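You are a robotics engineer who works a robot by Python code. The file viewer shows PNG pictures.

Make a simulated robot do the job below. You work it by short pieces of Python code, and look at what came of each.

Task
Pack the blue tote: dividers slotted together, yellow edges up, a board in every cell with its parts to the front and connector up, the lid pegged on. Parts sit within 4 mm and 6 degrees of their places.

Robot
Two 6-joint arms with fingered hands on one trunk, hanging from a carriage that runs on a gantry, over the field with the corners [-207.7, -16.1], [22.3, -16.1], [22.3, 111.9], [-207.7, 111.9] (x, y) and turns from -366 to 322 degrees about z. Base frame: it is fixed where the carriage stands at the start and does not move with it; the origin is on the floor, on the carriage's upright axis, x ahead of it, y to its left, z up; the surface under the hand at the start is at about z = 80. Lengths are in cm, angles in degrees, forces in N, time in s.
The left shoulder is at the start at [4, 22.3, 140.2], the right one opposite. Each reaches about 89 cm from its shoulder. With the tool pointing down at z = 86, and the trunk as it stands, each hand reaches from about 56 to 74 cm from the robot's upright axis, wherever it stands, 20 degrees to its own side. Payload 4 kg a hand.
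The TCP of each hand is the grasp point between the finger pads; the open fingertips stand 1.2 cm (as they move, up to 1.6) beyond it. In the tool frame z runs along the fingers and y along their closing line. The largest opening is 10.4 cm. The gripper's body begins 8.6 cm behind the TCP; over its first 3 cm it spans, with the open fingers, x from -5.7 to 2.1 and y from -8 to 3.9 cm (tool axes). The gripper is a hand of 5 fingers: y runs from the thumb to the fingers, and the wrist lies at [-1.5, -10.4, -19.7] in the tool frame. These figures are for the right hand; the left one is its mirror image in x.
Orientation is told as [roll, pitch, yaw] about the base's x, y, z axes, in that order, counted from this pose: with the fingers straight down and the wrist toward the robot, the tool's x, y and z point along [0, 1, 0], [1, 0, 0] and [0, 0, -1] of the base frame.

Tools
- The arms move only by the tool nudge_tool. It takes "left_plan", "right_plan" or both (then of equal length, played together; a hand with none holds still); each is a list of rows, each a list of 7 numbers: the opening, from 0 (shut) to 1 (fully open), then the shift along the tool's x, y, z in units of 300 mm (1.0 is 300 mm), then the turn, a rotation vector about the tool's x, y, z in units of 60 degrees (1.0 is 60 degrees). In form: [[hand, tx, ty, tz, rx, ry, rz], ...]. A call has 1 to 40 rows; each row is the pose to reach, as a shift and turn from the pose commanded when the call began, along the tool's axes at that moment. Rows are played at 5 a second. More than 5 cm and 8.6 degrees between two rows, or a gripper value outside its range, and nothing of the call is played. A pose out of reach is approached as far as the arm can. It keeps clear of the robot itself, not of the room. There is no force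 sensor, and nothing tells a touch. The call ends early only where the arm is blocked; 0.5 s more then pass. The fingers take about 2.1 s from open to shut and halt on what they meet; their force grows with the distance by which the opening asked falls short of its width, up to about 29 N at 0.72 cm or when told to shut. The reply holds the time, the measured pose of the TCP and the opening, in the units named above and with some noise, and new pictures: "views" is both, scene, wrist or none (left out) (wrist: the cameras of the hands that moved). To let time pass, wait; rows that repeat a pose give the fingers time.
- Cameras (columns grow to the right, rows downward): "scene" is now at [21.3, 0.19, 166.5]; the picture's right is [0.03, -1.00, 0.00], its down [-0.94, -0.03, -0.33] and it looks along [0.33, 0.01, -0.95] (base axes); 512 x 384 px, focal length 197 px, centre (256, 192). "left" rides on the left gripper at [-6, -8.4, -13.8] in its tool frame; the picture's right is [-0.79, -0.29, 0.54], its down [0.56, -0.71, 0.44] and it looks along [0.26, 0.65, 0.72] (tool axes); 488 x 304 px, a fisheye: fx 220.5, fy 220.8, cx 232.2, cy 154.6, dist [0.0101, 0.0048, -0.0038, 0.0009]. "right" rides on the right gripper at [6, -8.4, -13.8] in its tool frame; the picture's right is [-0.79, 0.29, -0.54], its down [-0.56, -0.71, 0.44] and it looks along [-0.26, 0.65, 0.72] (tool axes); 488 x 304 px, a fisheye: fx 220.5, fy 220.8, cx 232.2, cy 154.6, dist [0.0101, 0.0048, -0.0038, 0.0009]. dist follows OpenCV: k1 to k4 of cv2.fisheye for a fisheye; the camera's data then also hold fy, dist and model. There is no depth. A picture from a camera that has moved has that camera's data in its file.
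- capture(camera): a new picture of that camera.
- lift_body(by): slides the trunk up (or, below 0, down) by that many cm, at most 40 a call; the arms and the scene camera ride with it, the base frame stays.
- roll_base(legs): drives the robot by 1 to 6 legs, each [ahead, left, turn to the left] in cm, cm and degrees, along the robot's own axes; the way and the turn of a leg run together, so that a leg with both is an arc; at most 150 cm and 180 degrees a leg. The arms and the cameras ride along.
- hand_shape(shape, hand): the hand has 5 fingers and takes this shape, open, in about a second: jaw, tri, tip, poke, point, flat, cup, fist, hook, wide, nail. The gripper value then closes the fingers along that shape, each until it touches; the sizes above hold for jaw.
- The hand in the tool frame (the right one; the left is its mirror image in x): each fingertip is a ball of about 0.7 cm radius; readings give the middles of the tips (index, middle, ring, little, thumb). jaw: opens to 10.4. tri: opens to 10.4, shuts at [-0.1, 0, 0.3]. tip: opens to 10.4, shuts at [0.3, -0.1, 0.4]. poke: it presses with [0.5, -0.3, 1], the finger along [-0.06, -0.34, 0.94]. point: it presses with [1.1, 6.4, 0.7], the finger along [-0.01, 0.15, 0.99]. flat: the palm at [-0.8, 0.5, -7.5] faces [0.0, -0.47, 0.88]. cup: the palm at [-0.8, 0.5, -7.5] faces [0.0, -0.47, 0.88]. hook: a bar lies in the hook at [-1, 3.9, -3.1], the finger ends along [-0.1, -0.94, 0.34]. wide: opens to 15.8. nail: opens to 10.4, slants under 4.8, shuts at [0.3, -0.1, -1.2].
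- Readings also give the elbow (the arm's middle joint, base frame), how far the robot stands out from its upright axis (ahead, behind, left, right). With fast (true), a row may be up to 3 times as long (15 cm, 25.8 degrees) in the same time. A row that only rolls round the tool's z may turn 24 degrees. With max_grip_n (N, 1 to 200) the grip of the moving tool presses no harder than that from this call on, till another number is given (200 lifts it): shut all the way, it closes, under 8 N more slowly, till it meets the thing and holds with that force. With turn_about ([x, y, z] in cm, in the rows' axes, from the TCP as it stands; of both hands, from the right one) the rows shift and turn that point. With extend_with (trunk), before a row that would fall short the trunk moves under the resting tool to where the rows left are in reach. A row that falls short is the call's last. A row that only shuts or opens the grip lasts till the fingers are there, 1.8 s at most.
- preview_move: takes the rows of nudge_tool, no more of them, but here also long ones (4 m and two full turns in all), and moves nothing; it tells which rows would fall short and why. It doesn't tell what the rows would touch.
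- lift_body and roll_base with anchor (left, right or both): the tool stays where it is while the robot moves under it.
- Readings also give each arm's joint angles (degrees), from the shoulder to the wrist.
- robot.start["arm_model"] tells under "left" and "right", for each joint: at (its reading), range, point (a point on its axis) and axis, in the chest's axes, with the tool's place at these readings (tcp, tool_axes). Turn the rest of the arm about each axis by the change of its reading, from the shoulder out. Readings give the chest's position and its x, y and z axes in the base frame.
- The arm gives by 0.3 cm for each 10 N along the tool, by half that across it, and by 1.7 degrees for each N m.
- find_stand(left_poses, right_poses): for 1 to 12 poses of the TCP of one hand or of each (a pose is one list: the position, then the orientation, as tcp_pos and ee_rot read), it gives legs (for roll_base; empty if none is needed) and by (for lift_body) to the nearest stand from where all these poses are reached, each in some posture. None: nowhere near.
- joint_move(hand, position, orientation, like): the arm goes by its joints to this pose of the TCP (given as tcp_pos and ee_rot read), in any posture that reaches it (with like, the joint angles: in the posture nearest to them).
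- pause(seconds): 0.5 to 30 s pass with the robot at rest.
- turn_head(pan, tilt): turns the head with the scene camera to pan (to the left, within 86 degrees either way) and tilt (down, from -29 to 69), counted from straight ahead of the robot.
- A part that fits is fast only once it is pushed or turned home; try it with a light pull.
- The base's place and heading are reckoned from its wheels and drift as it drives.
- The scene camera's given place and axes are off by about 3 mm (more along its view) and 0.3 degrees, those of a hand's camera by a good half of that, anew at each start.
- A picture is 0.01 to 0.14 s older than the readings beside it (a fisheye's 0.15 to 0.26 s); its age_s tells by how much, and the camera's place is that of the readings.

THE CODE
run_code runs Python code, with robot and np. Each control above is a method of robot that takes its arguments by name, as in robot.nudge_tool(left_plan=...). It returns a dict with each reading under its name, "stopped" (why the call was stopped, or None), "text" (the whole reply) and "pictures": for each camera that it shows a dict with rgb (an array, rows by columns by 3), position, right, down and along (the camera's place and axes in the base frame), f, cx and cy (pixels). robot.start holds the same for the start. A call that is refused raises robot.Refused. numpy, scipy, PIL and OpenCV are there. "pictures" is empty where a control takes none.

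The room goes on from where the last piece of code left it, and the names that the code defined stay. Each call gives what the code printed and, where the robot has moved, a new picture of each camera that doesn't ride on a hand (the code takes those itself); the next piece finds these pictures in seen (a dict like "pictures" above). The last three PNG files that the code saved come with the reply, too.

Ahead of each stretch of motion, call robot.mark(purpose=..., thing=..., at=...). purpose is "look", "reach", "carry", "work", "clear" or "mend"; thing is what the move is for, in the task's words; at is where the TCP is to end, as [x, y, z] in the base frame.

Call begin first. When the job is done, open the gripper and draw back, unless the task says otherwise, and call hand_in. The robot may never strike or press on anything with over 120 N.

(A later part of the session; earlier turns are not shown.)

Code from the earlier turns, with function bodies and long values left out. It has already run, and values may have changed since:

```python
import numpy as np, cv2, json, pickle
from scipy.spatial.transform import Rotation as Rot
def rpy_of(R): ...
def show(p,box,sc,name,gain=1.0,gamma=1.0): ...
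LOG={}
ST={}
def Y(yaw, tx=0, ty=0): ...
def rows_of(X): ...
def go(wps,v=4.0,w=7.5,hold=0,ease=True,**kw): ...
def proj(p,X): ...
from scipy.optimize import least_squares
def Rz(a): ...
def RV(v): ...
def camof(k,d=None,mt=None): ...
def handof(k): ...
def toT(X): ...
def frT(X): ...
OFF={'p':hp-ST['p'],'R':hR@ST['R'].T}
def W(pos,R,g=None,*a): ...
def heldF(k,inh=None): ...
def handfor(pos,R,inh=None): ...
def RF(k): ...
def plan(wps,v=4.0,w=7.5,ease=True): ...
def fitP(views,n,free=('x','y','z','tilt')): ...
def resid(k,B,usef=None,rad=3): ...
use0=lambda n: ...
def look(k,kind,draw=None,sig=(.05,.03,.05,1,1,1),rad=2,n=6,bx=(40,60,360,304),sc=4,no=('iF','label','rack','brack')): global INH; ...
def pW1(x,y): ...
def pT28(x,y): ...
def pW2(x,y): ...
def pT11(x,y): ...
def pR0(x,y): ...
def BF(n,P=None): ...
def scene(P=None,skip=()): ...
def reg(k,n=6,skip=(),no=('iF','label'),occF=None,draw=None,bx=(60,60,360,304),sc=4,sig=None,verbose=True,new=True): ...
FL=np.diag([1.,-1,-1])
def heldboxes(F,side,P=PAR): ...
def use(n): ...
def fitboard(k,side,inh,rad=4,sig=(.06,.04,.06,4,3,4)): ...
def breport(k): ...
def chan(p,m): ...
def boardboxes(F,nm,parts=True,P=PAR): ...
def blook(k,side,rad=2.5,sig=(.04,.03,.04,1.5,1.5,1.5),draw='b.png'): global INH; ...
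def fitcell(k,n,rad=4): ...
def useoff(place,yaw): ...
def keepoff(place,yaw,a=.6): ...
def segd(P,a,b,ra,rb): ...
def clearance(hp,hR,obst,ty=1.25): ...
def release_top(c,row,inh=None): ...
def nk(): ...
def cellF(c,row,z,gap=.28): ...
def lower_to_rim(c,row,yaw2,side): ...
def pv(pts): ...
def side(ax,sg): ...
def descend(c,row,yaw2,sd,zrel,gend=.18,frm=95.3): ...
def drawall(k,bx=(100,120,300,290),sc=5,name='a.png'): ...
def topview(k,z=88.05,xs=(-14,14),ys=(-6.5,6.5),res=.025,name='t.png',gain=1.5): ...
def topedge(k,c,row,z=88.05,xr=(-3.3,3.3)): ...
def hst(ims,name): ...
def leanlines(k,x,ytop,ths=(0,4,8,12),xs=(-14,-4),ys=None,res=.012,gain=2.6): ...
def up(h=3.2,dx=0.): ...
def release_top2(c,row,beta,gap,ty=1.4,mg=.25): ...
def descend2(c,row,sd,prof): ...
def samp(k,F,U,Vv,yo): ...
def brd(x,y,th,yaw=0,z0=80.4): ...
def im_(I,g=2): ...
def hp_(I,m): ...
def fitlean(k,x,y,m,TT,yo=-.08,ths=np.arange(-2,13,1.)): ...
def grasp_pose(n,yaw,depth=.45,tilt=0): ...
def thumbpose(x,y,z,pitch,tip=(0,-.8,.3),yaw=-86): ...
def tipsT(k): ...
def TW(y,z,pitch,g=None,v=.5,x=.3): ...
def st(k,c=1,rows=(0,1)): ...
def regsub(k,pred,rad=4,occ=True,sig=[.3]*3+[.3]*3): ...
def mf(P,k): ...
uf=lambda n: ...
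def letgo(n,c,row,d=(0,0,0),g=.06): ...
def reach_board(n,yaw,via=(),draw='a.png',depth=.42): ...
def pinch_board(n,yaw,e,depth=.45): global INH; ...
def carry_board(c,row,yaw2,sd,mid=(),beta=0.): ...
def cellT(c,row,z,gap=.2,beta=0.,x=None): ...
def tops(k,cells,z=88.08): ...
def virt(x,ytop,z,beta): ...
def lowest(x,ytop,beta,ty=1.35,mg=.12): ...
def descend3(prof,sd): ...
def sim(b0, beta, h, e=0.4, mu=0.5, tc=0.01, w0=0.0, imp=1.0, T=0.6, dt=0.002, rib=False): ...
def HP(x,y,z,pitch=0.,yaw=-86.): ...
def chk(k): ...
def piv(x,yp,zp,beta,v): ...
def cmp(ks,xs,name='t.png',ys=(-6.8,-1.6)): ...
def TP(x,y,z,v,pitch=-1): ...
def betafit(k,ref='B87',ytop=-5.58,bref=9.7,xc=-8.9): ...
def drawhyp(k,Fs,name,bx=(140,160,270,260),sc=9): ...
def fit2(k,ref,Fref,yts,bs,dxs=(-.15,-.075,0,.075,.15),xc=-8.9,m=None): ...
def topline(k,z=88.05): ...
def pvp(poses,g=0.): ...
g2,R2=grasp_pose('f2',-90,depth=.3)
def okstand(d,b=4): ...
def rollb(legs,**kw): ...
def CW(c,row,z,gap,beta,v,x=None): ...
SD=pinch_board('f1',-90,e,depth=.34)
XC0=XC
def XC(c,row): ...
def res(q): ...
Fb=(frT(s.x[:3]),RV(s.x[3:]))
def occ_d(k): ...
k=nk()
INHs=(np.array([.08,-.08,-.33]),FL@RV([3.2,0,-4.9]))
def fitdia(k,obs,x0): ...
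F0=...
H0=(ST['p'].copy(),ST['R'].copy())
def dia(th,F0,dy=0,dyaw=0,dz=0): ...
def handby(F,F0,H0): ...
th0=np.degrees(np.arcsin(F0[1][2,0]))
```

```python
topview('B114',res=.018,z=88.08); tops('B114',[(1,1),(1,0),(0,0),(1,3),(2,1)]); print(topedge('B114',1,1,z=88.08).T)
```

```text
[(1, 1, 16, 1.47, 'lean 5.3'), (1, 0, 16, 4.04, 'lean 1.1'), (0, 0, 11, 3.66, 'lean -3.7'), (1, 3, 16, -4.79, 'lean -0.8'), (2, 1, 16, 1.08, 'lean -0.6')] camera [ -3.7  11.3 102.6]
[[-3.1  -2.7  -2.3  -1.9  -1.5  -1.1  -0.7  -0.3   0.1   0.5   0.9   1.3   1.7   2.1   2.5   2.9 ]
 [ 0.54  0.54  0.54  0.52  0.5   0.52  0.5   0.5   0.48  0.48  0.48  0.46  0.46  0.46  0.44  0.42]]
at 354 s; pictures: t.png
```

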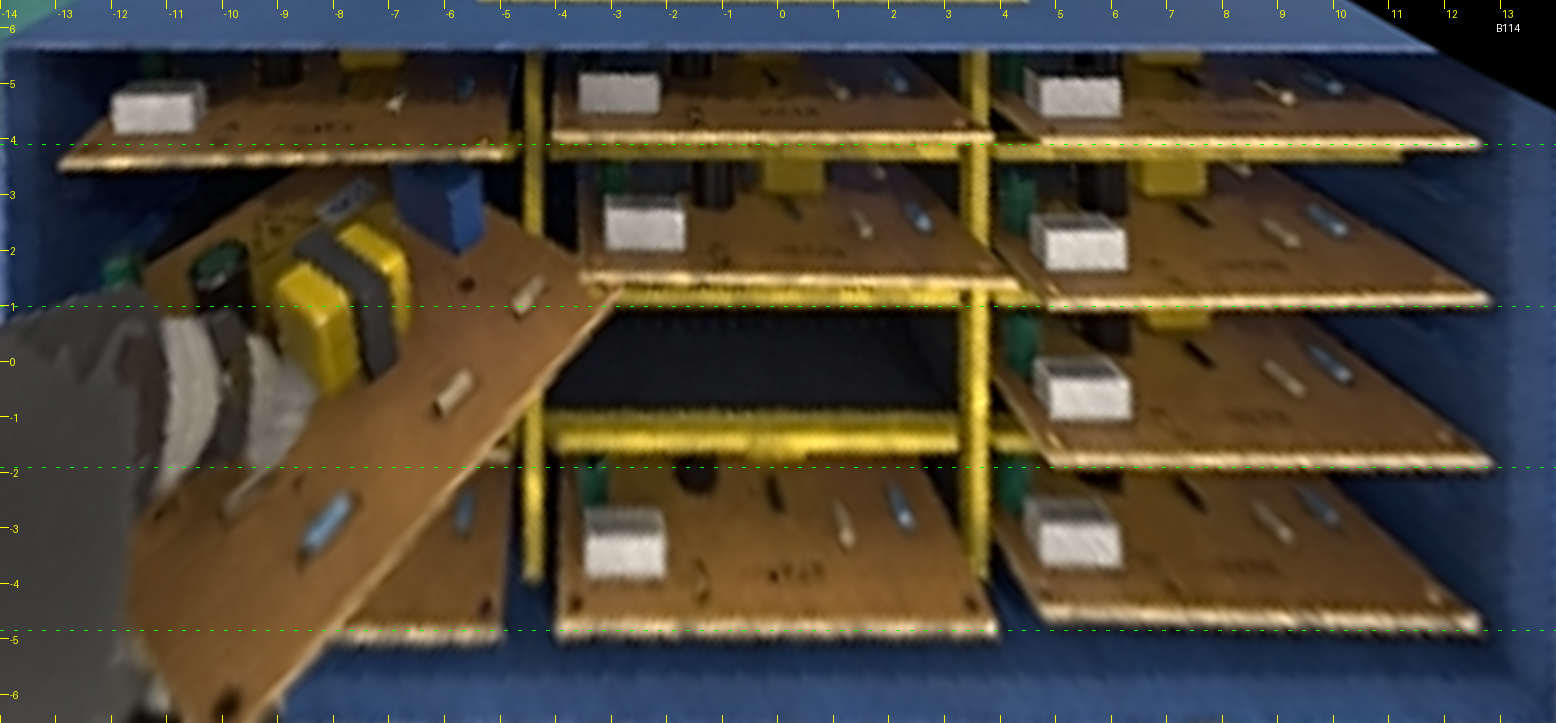

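```python
wps=[(*handby(dia(36.5,F0,-.2,-2,.3),F0,H0),None,.4),(*handby(dia(32,F0,-.3,-3.5,.3),F0,H0),None,.4),(*handby(dia(28,F0,-.35,-4,.05),F0,H0),None,.3)]
rr=robot.preview_move(right_plan=rows_of(plan(wps,w=2.5,ease=False))); print(rr['text'][:140])
assert rr['text'].startswith('every')
r=go(wps,w=2.5,hold=2,ease=False)
k=nk(); reg(k,occF=heldF); print(toT(handof(k)[0]),tipsT(k),LOG[k]['tips'][[0,1,4]])
Fp=dia(28,F0,-.35,-4,.05)
drawhyp(k,[Fp],'b.png',bx=(130,120,300,270),sc=7)
```

```text
every row is in reach
right fingertips at the last pose, as now bent (base frame): [[30.4, 0.1, 89.3], [28.8, -0.2, 89.5], [28.2, 1.9, 96.6]
t 355.8 rows 7 stopped None | at [29.77  0.61 89.81] [ -8.93  -6.46 -88.11] err [ 0.03 -0.34 -0.04] [-0.18 -0.53 -0.02] gap 0.0 chest 150.0
B115 n 413 med 0.17 hand [29.79  0.68 89.96] [ -9.1   -6.45 -87.85] | minus cmd [ 0.05 -0.28  0.1 ] [-0.18 -0.36  0.22]
[-9.22  0.82 89.96] [[ -8.68   0.23  89.53]
 [-10.22  -0.03  89.73]
 [ -9.41   0.71  90.13]] [[ 0.59  0.56  0.41]
 [-0.96  0.78  0.48]
 [-0.21  0.12 -0.13]]
at 356 s; pictures: scene, b.png
```

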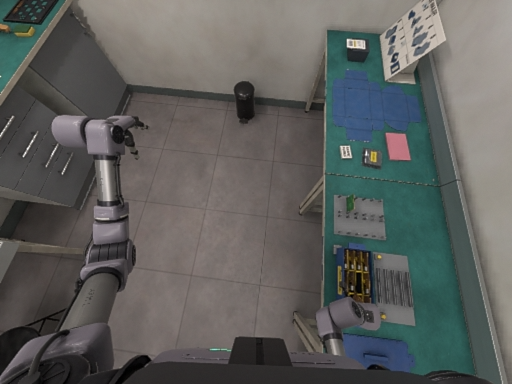

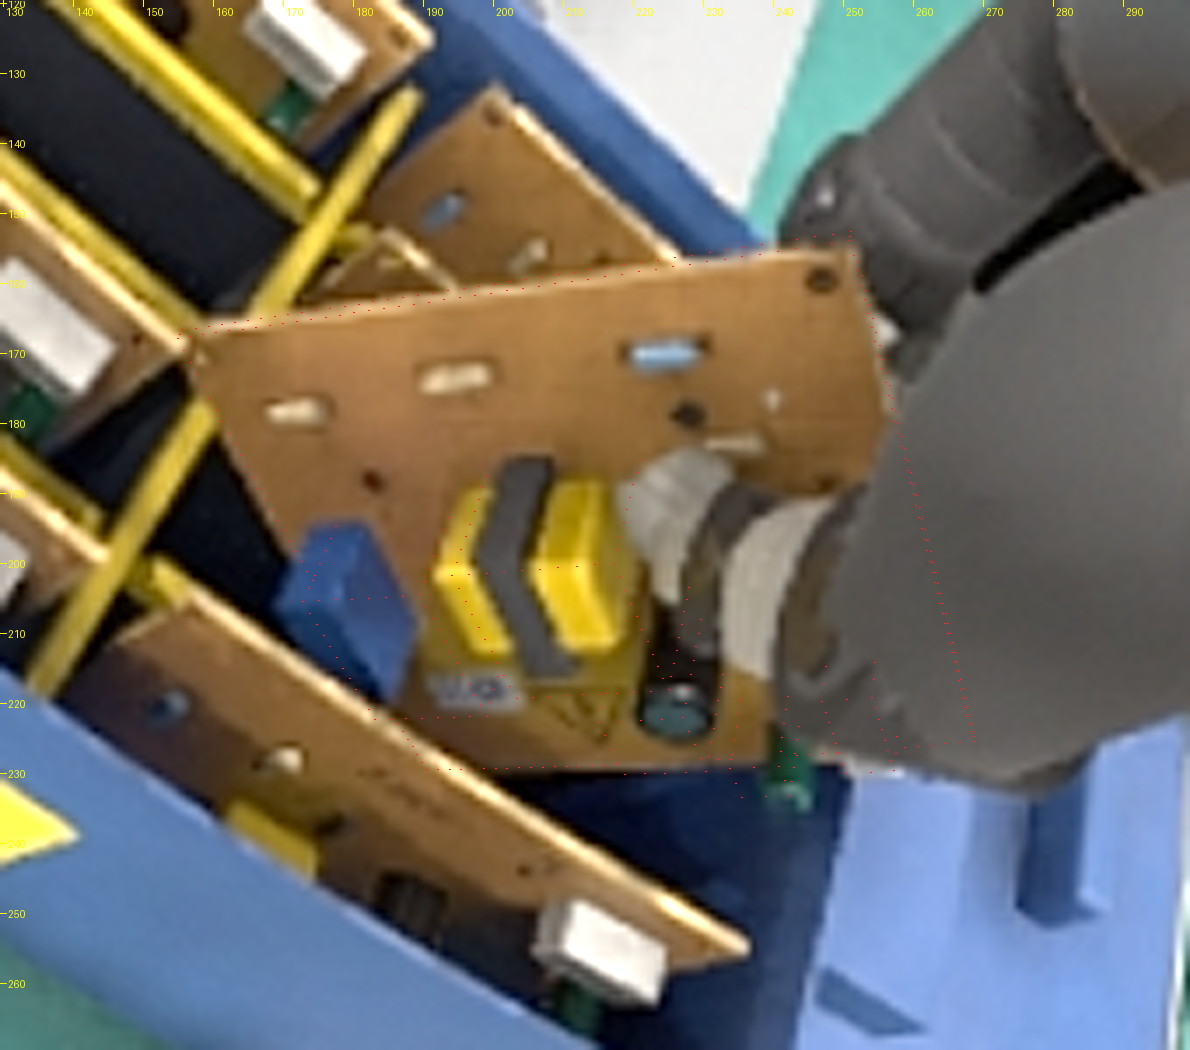

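```python
r=go([(ST['p']+[0,0,-.18],ST['R'],None)],hold=0)
r=go([(ST['p'],ST['R'],.13)],hold=2)
k=nk(); reg(k,occF=heldF); print(toT(handof(k)[0]),tipsT(k),LOG[k]['tips'][[0,1,4]])
drawhyp(k,[Fp],'b.png',bx=(130,120,300,270),sc=7)
```

```text
t 356.2 rows 1 stopped None | at [29.78  0.59 89.79] [ -8.92  -6.54 -88.1 ] err [ 0.05 -0.37  0.11] [-0.26 -0.55 -0.  ] gap 0.0 chest 150.01
t 358.1 rows 3 stopped None | at [29.86  0.56 90.01] [ -8.97  -6.02 -87.92] err [ 0.12 -0.4   0.33] [ 0.26 -0.47  0.17] gap 1.71 chest 150.0
B116 n 417 med 0.23 hand [29.89  0.6  90.1 ] [ -9.07  -6.26 -87.78] | minus cmd [ 0.16 -0.36  0.43] [ 0.02 -0.39  0.3 ]
[-9.12  0.74 90.1 ] [[ -8.4   -0.58  89.79]
 [-10.1   -0.72  90.01]
 [ -9.26   2.89  89.46]] [[ 0.73  1.31  0.35]
 [-0.99  1.4   0.41]
 [ 0.01 -2.21  0.41]]
at 358 s; pictures: scene, b.png
```

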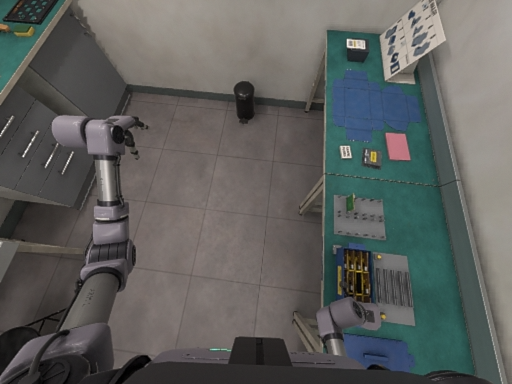

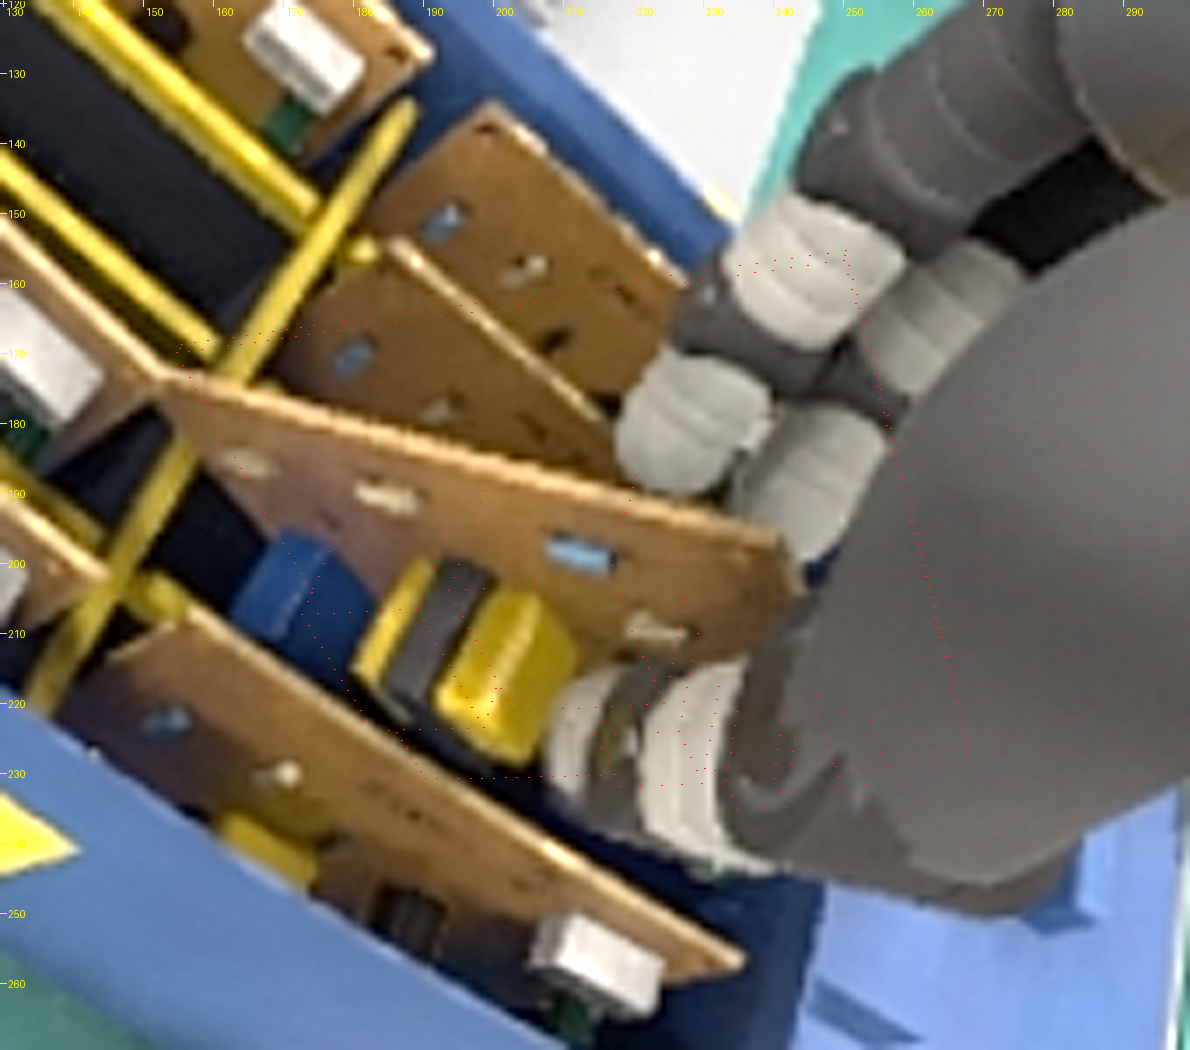

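```python
show(LOG['B116'],(140,160,270,260),10,'a.png',gain=1.9)
F1=fitdia('B116',[('c',0,(241.5,197.5)),('e',0,(170,178.5)),('e',0,(205,188)),('e',1,(158,183)),('e',1,(167,196)),('e',3,(244,204)),('p',[2.93,.2,-2.25],(212.5,198.5)),('p',[1.6,.2,-1.9],(223,209.5)),('p',[2.95,.2,-4.55],(184.5,190.5)),('p',[2.72,.2,-6.5],(164,185.5))],np.array([-10.8,1.5,91.7,-8,-28,0]))
drawhyp('B116',[F1],'b.png',bx=(130,120,300,270),sc=7); tops('B116',[(1,1),(1,0),(0,0)]); print(topedge('B116',1,1,z=88.08).T)
```

```text
[-10.76   2.41  91.62 -13.2  -34.24   5.18] [ 0.39  0.08 -0.05  0.13 -0.83  0.42 -0.27 -0.27 -0.04 -0.7  -0.06 -0.43 -0.36  1.11  0.12]
[array([-7.57,  3.07, 93.72]), array([-3.24,  1.63, 87.59]), array([-9.61,  0.46, 83.35]), array([-13.95,   1.9 ,  89.49])]
[(1, 1, 16, 1.59, 'lean 7.1'), (1, 0, 16, 4.04, 'lean 1.1'), (0, 0, 6, 3.65, 'lean -3.8')] camera [ -1.3  10.7 101.8]
[[-3.1  -2.7  -2.3  -1.9  -1.5  -1.1  -0.7  -0.3   0.1   0.5   0.9   1.3   1.7   2.1   2.5   2.9 ]
 [ 0.76  0.74  0.72  0.7   0.68  0.66  0.64  0.62  0.6   0.58  0.56  0.54  0.52  0.5   0.5   0.48]]
at 358 s; pictures: a.png, b.png
```

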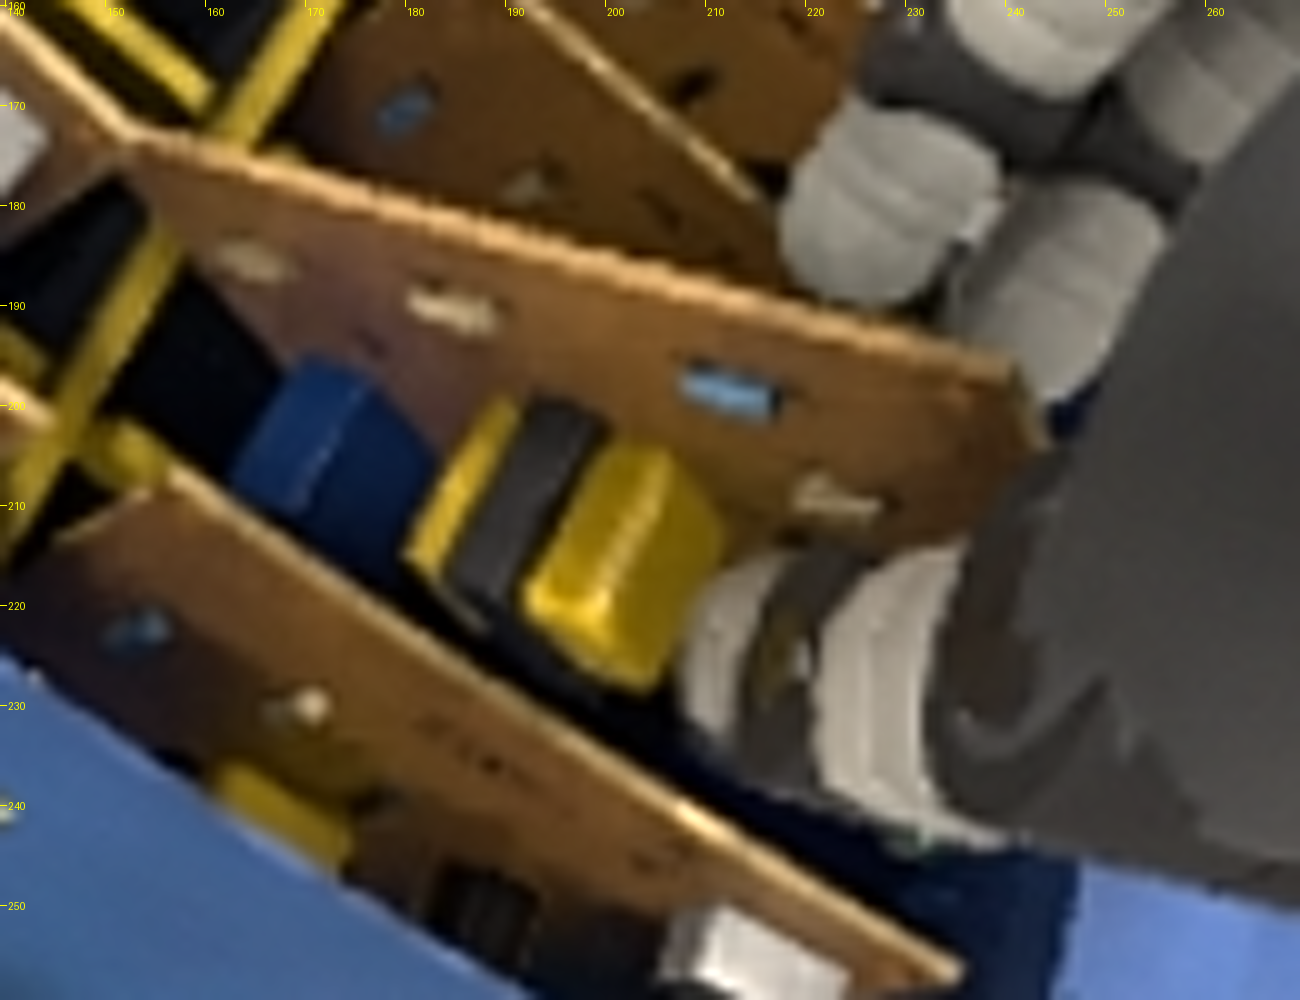

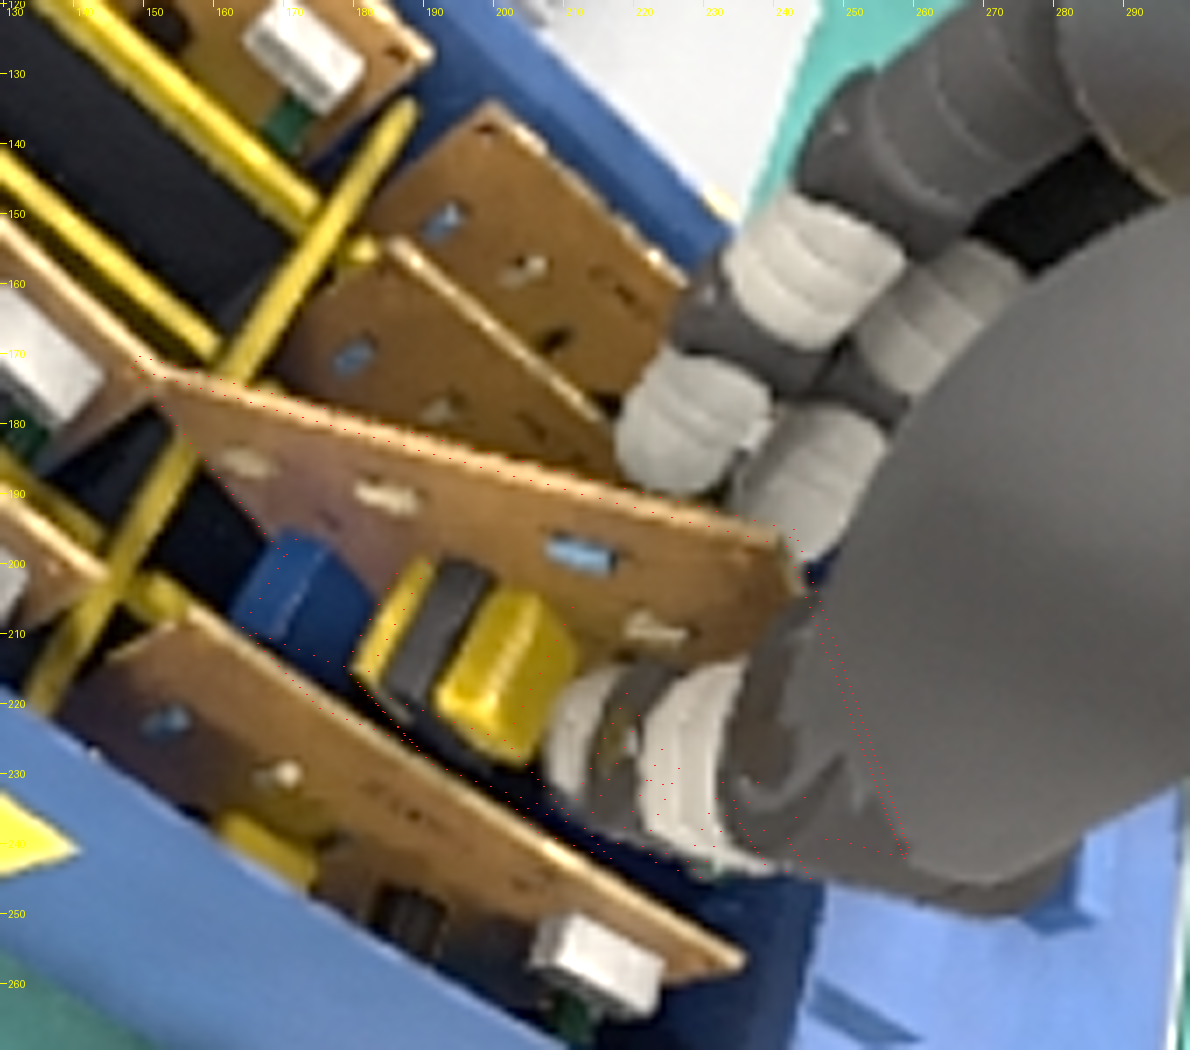

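```python
OFF['p']=np.array([.1,-.3,.0])
def HR(x,y,z,roll,pitch=-4,yaw=-84): return frT([x,y,z]),RV([0,roll,0])@RV([pitch,0,0])@Y(yaw)
print(rpy_of(HR(0,0,0,9,-6.3,-88)[1]),rpy_of(ST['R']))
robot.mark(purpose='mend',thing='board',at=list(map(float,frT([-10.55,1.4,91.4]))))
for rl in(-31,-29,-27,-25):
    wps=[W(*HR(-9.3,1.15,90.6,7,-6,-87),None,.5),W(*HR(-9.9,1.4,91.05,-8,-5,-85),None,.5),W(*HR(-10.55,1.4,91.4,rl,-4,-84),None,.5)]
    rr=robot.preview_move(right_plan=rows_of(plan(wps,w=5,ease=False))); print(rl,rr['text'][:140])
    if rr['text'].startswith('every'): break
r=go(wps,w=5,hold=2,ease=False)
k=nk(); reg(k,occF=heldF); print(toT(handof(k)[0]),tipsT(k),LOG[k]['tips'][[0,1,4]])
show(LOG[k],(130,130,290,270),8,'a.png',gain=1.9)
```

```text
[ -9.26  -5.9  -87.02] [ -9.46  -6.26 -88.03]
-31 right hand would fall short: row 10 (row 10: joint 6 at its end (1 is at the shoulder); short by 0.2 cm and 4.0 degrees; another posture of 
-29 every row is in reach
right fingertips at the last pose, as now bent (base frame): [[29.3, 0.0, 91.4], [27.8, -0.2, 90.6], [23.4, 2.2, 94.8]
t 360.9 rows 12 stopped None | at [28.75  1.34 91.53] [ 26.94  -6.29 -86.81] err [ 0.39 -0.22  0.13] [ 0.03  1.27 -0.03] gap 1.53 chest 149.99
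B117 n 322 med 0.18 hand [28.73  1.36 91.41] [ 26.89  -6.28 -86.68] | minus cmd [ 0.37 -0.2   0.01] [0.04 1.32 0.1 ]
[-10.28   1.5   91.41] [[ -9.4    0.25  91.57]
 [-10.89  -0.02  90.75]
 [-10.23   2.96  90.99]] [[ 0.73  1.31  0.35]
 [-0.99  1.4   0.41]
 [ 0.01 -1.49  0.29]]
at 361 s; pictures: scene, a.png
```

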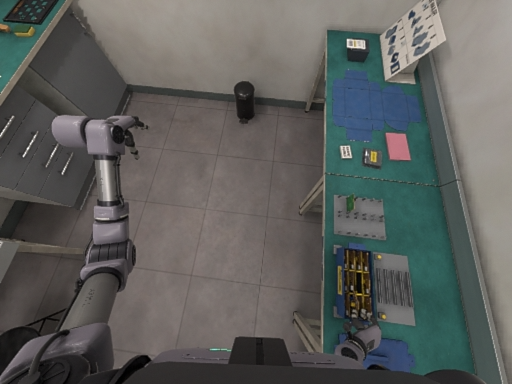

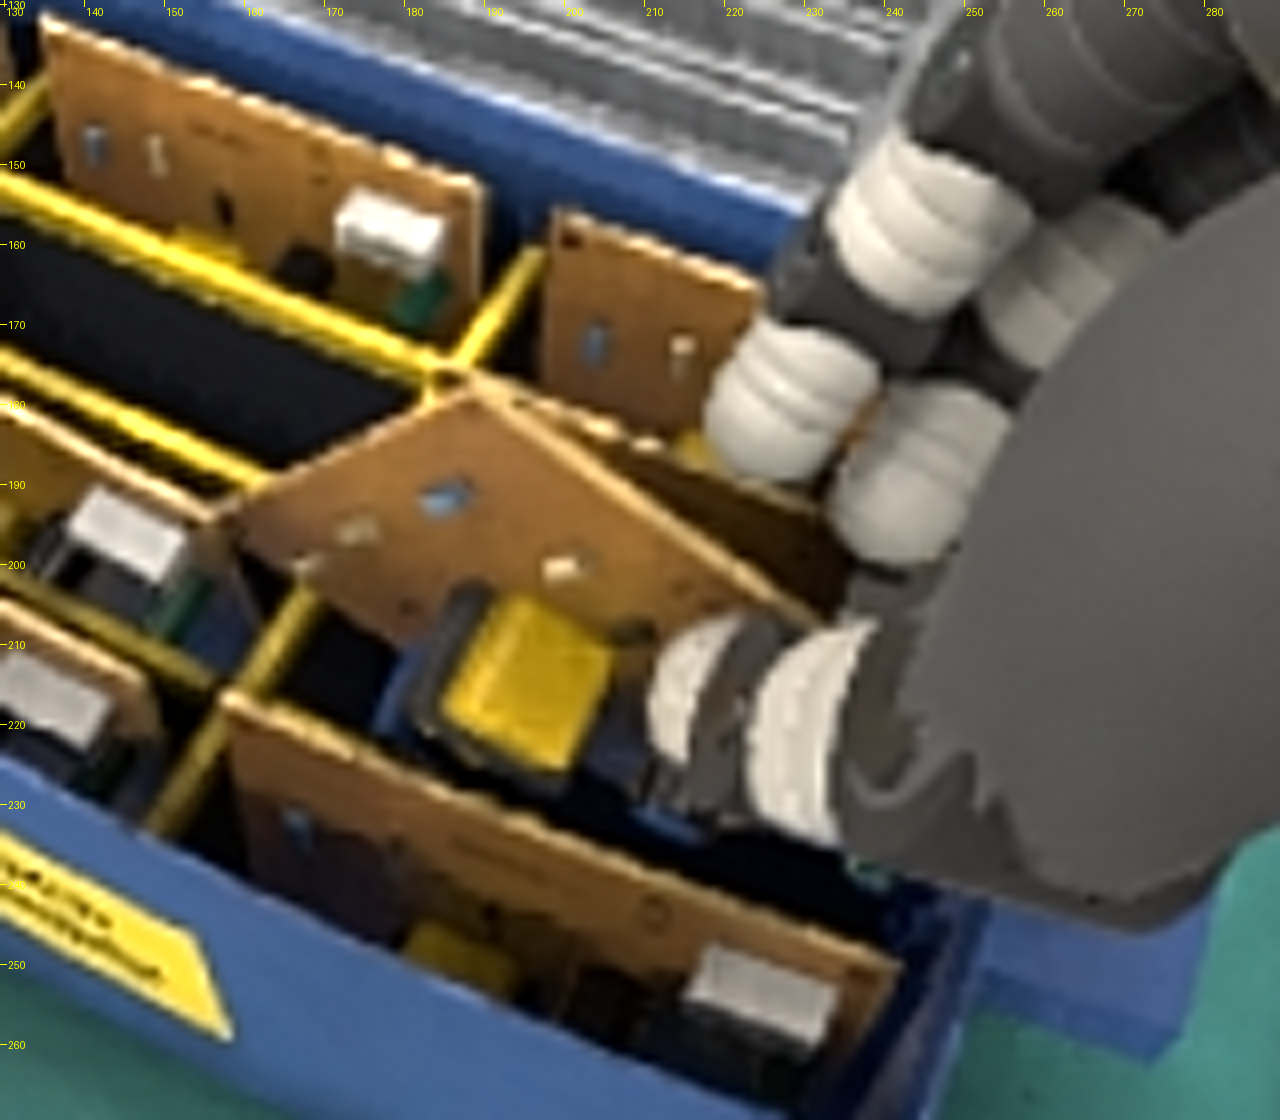

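```python
k='B117'
F2=fitdia(k,[('c',0,(189,177.6)),('e',0,(160,192.5)),('e',0,(175,184.8)),('e',1,(166,201)),('e',1,(177,208.7)),('e',3,(205,188.8)),('e',3,(228,204.8)),('p',[2.93,.2,-2.25],(185,191.5)),('p',[1.6,.2,-1.9],(199.5,200.2)),('p',[2.95,.2,-4.55],(174,195.3)),('p',[2.72,.2,-6.5],(167.3,199.7))],np.array([-10.76,2.2,91.65,-11,-34,4]))
hp,hR=handof(k); print('TCP in board',F2[1].T@(hp-F2[0]),'tips',[F2[1].T@(hp+hR@t-F2[0]) for t in LOG[k]['tips'][[0,1,4]]])
drawhyp(k,[F2],'b.png',bx=(130,120,300,270),sc=7); tops(k,[(1,1),(1,0),(0,0)])
```

```text
[-10.53   1.85  91.29 -10.16 -34.12   4.49] [-0.01  0.06 -0.68 -0.31 -0.38  0.05  0.22  0.15  0.01  0.1   0.52 -0.42 -0.28  0.39  0.6   0.2 ]
[array([-7.34,  2.41, 93.41]), array([-3.03,  1.31, 87.19]), array([-9.41,  0.35, 82.93]), array([-13.73,   1.44,  89.15])]
TCP in board [ 0.23 -0.37 -0.1 ] tips [array([ 0.89, -1.65, -0.64]), array([-0.83, -1.72, -0.5 ]), array([ 0.23,  1.14, -0.26])]
[(1, 1, 16, 1.52, 'lean 6.0'), (1, 0, 16, 4.06, 'lean 1.4'), (0, 0, 7, 3.74, 'lean -2.7')] camera [-11.7  11.4 105.5]
at 361 s; pictures: b.png
```

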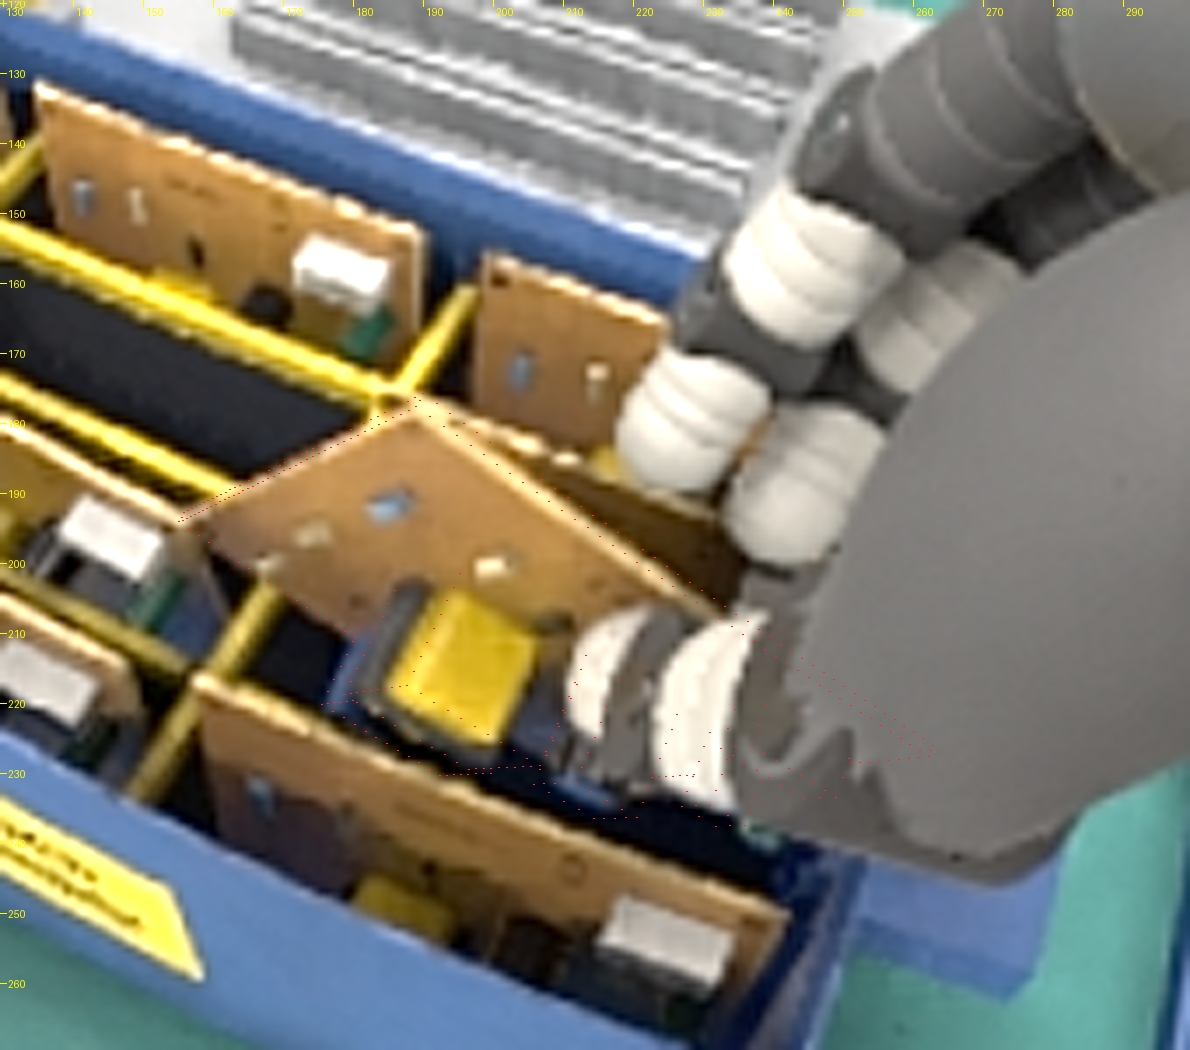

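```python
cam=camof(k); c=cam['position']; 
def sup(F):
    a=F[1].T@(frT([-4.63,1.3,86.49])-F[0]); b=F[1].T@(frT([-13.3,1.5,88.68])-F[0]); return a[2]+7.65,b[0]+3.87
for s_ in(0,.2,.3,.4):
    ctr=F2[0]+F2[1]@[0,0,-3]; F=(F2[0]+(c-ctr)/np.linalg.norm(c-ctr)*s_,F2[1]); print(s_,np.round(sup(F),2),F[1].T@(hp-F[0]))
r=go([(ST['p']+[0,.1,0],ST['R'],0.0)],hold=2,max_grip_n=18)
k=nk(); reg(k,occF=heldF); print(toT(handof(k)[0]),tipsT(k),LOG[k]['tips'][[0,1,4]])
show(LOG[k],(130,130,290,270),8,'a.png',gain=1.9)
```

```text
0 [0.33 0.1 ] [ 0.23 -0.37 -0.1 ]
0.2 [0.17 0.02] [ 0.14 -0.44 -0.27]
0.3 [ 0.08 -0.02] [ 0.1  -0.47 -0.35]
0.4 [-0.   -0.06] [ 0.06 -0.5  -0.44]
t 362.0 rows 3 stopped None | at [28.61  1.35 91.34] [ 26.9   -6.22 -86.74] err [ 0.25 -0.31 -0.06] [0.1  1.31 0.04] gap 0.0 chest 149.99
B118 n 329 med 0.20 hand [28.75  1.42 91.38] [ 26.87  -6.27 -86.67] | minus cmd [ 0.38 -0.24 -0.02] [0.04 1.34 0.1 ]
[-10.27   1.56  91.38] [[ -9.56   0.94  91.39]
 [-10.97   0.95  90.68]
 [-10.2    2.17  90.93]] [[ 0.57  0.66  0.36]
 [-1.    0.49  0.34]
 [-0.08 -0.65  0.39]]
at 362 s; pictures: scene, a.png
```

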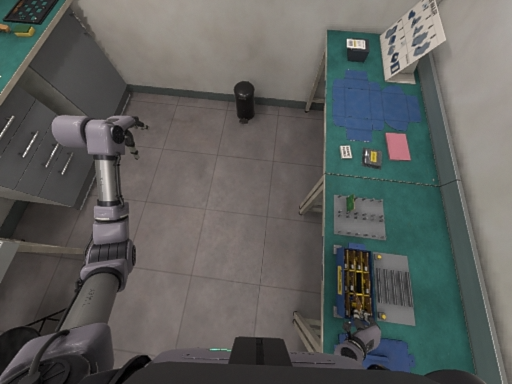

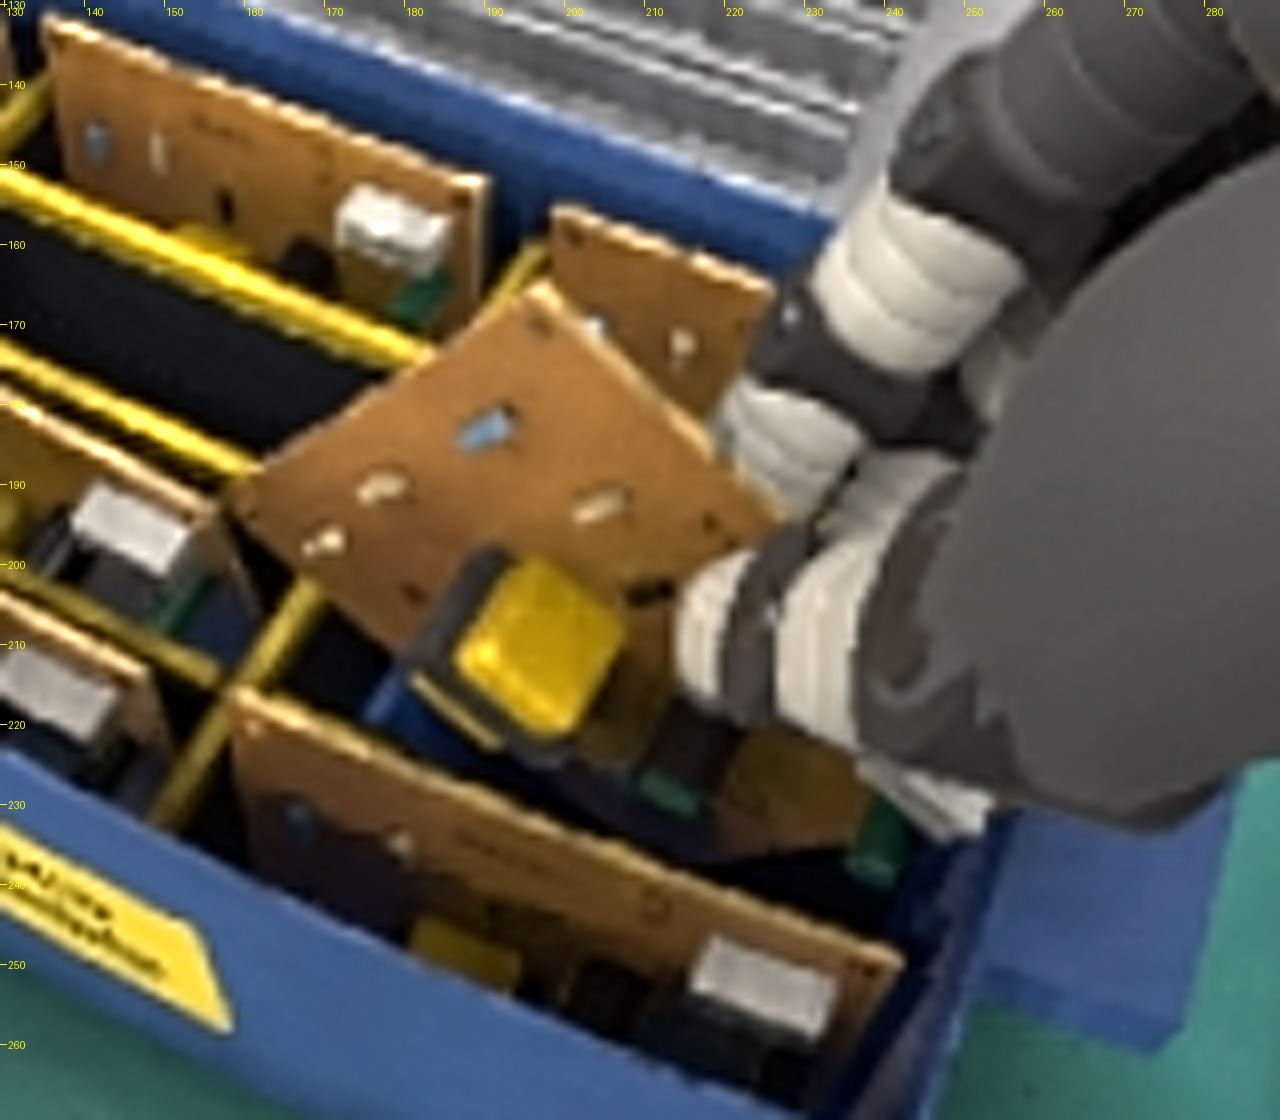

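```python
k='B118'
F3=fitdia(k,[('c',0,(197,165.8)),('c',1,(157.3,193)),('e',0,(180,176.5)),('e',1,(166,201.3)),('e',1,(177,209.7)),('e',3,(210,178)),('e',3,(226,194.5)),('e',2,(222,236.7)),('e',2,(235,235.2)),('p',[2.93,.2,-2.25],(189.7,183)),('p',[1.6,.2,-1.9],(204,192.3)),('p',[2.95,.2,-4.55],(176.7,190)),('p',[2.72,.2,-6.5],(169.7,197))],np.array([-10.6,1.6,91.6,-3,-34,0]))
print(sup(F3)); hp,hR=handof(k)
INH=(hR.T@(F3[0]-hp),hR.T@F3[1]); print('inh',INH[0],Rot.from_matrix(FL.T@INH[1]).as_euler('xyz',degrees=True))
ctr=F3[0]+F3[1]@[0,0,-3]; v=hR.T@(camof(k)['position']-ctr); v/=np.linalg.norm(v); s_=(-.03-INH[0][1])/v[1]; INH=(INH[0]+v*s_,INH[1]); print(s_,INH[0],sup(heldF(k)))
drawhyp(k,[heldF(k)],'b.png',bx=(130,120,300,270),sc=7)
```

```text
[-10.52   1.29  91.28  -0.13 -34.05  -3.5 ] [ 0.01 -0.97 -0.01 -1.15 -0.13  0.87 -0.42 -0.03 -0.48 -0.29  0.75  0.08  0.61 -0.63  1.12  0.19  0.88 -0.13  0.75]
[array([-7.32,  1.15, 93.45]), array([-3.04,  1.  , 87.11]), array([-9.44,  1.44, 82.78]), array([-13.72,   1.58,  89.12])]
(np.float64(0.38201396758435635), np.float64(0.10316460607493827))
inh [-0.3   0.24 -0.01] [ 3.36 -6.58 -9.58]
0.6386497671447998 [-0.1  -0.03 -0.55] (np.float64(-0.12214650208383748), np.float64(-0.10372102953577667))
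at 362 s; pictures: b.png
```

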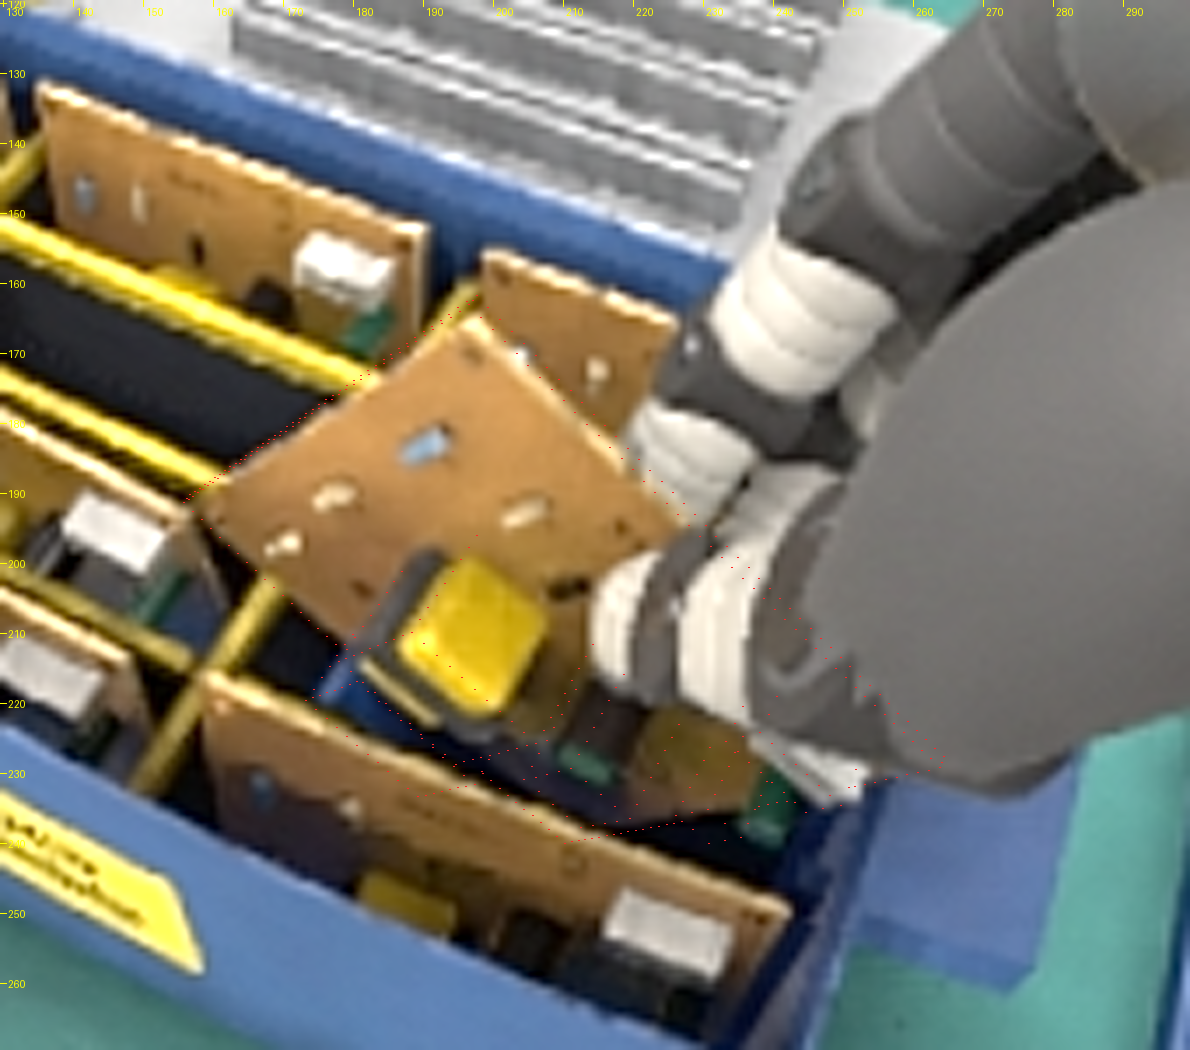

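```python
INH=(np.array([-.16,.03,-.4]),INH[1]); XC=XC0
OFF['p']=np.array([.2,-.28,0.]); OFF['R']=RV([-.1,-.3,.1])
def BC(x,y,z,th,yaw=0): R=Rz(yaw)@RV([0,-th,0]); return frT([x,y,z])-R@[0,0,-3.825],R
print(toT(heldF(k)[0]+heldF(k)[1]@[0,0,-3.825]))
wps=[(ST['p']+[0,-.35,.9],ST['R'],None,.5),W(*handfor(*BC(-8.7,.85,90.2,25)),None,1.),W(*handfor(*BC(-8.9,.85,91.,12)),None,1.),W(*handfor(*BC(-8.95,.85,91.15,0)),None,1.)]
rr=robot.preview_move(right_plan=rows_of(plan(wps,w=5,ease=False))); print(rr['text'][:140]); assert rr['text'].startswith('every')
r=go(wps,w=5,hold=2,ease=False)
k=nk(); blook(k,SD,rad=4,sig=(.08,.05,.06,3,2.5,3)); print(LOG[k]['tips'][[0,1,4]])
k=nk(); blook(k,SD,rad=2,sig=(.06,.04,.06,2,2,2))
```

```text
[-8.45  1.47 88.5 ]
every row is in reach
right fingertips at the last pose, as now bent (base frame): [[31.1, 0.2, 94.0], [29.5, 0.2, 94.2], [28.6, 1.4, 100.4]
t 364.7 rows 12 stopped None | at [30.54  0.82 94.52] [ -8.51  -1.68 -80.49] err [ 0.57 -0.2  -0.04] [0.19 1.24 0.03] gap 0.0 chest 149.99
B119 n 480 med 0.14 hand [30.44  0.93 94.54] [ -8.52  -1.67 -80.45] | minus cmd [ 0.47 -0.09 -0.02] [0.2  1.25 0.07]
held: n 33 med 0.11 d [-0.05 -0.01  0.03 -0.4   1.03  0.37] +- [0.03 0.04 0.05 0.26 0.44 0.36]
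top [-8.7   1.04 94.99]  bot+ [-5.18  1.05 87.17]  bot- [-12.91   1.    87.52]  rot [-0.09  2.58  0.38]
inh [-0.19  0.03 -0.42] [ 2.91 -5.57 -9.15]
[[ 0.57  0.66  0.36]
 [-0.98  0.49  0.33]
 [ 0.02 -0.53  0.3 ]]
B120 n 479 med 0.15 hand [30.43  0.93 94.54] [ -8.52  -1.67 -80.45] | minus cmd [ 0.47 -0.09 -0.02] [0.2  1.24 0.07]
held: n 34 med 0.10 d [-0.    0.01  0.   -0.09 -0.04  0.07] +- [0.03 0.03 0.04 0.24 0.43 0.36]
top [-8.71  1.05 94.99]  bot+ [-5.18  1.05 87.18]  bot- [-12.91   0.99  87.52]  rot [-0.19  2.53  0.46]
inh [-0.2   0.02 -0.43] [ 2.81 -5.62 -9.08]
at 365 s; pictures: scene, b.png
```

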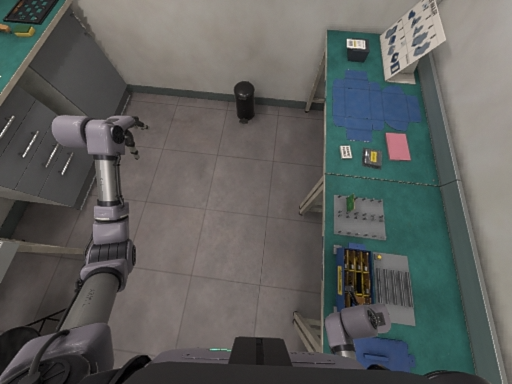

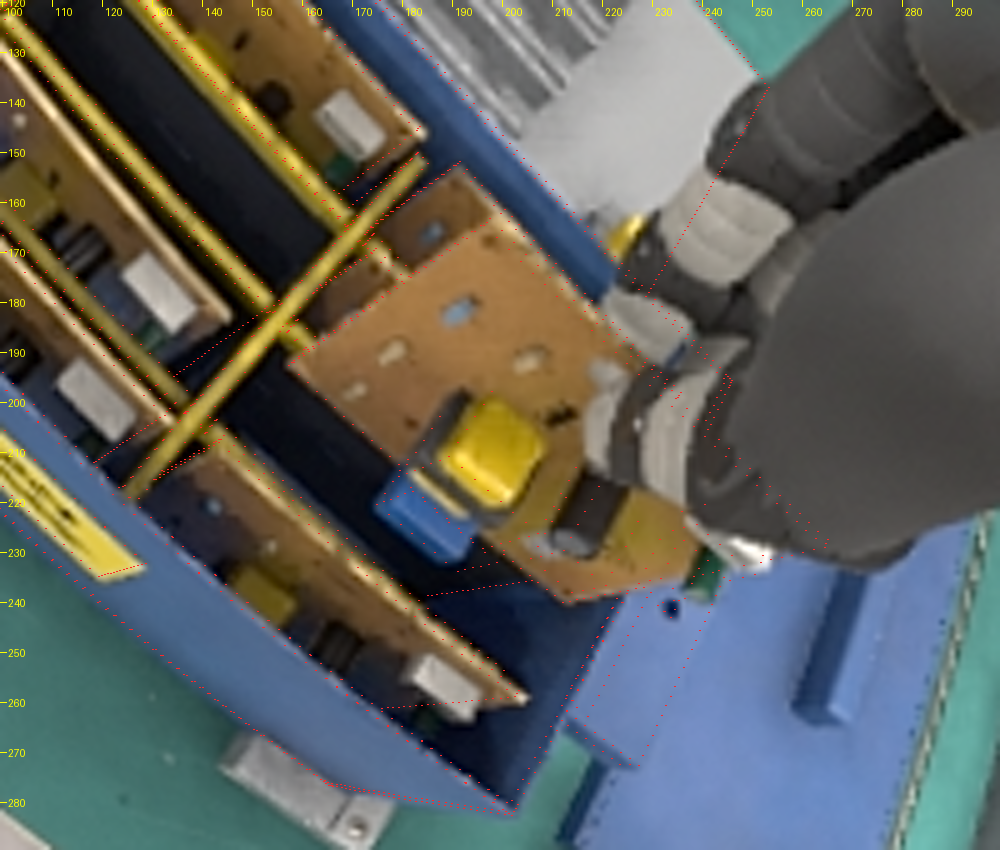

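```python
hp,hR=handof(k); OFF['p']=np.array([.12,-.25,0.]); OFF['R']=RV([-.1,-.35,.08])
ST['p']=hp-OFF['p']; ST['R']=OFF['R'].T@hR
def XC(c,row): return -8.92 if (c,row)==(0,1) else XC0(c,row)
k=descend2(0,1,SD,[(94.8,.25,0,.3),(94.3,.27,0,.4)])
```

```text
t 365.7 rows 5 stopped None | at [30.34  0.85 93.92] [ -5.95  -2.31 -81.31] err [ 0.21 -0.14  0.06] [-0.52 -0.45 -0.23] gap 0.0 chest 149.99
B121 n 482 med 0.15 hand [30.39  0.75 94.08] [ -6.01  -2.3  -81.08] | minus cmd [ 0.27 -0.24  0.22] [-0.51 -0.4  -0.  ]
top [-8.77  0.87 94.52]  bot+ [-4.9   0.81 86.88]  bot- [-12.64   0.82  86.87]  rot [-0.41 -0.05 -0.09]
target top [-8.92  0.86 94.3 ] bottom [-8.92  0.86 86.65]
at 366 s; pictures: scene, b.png
```

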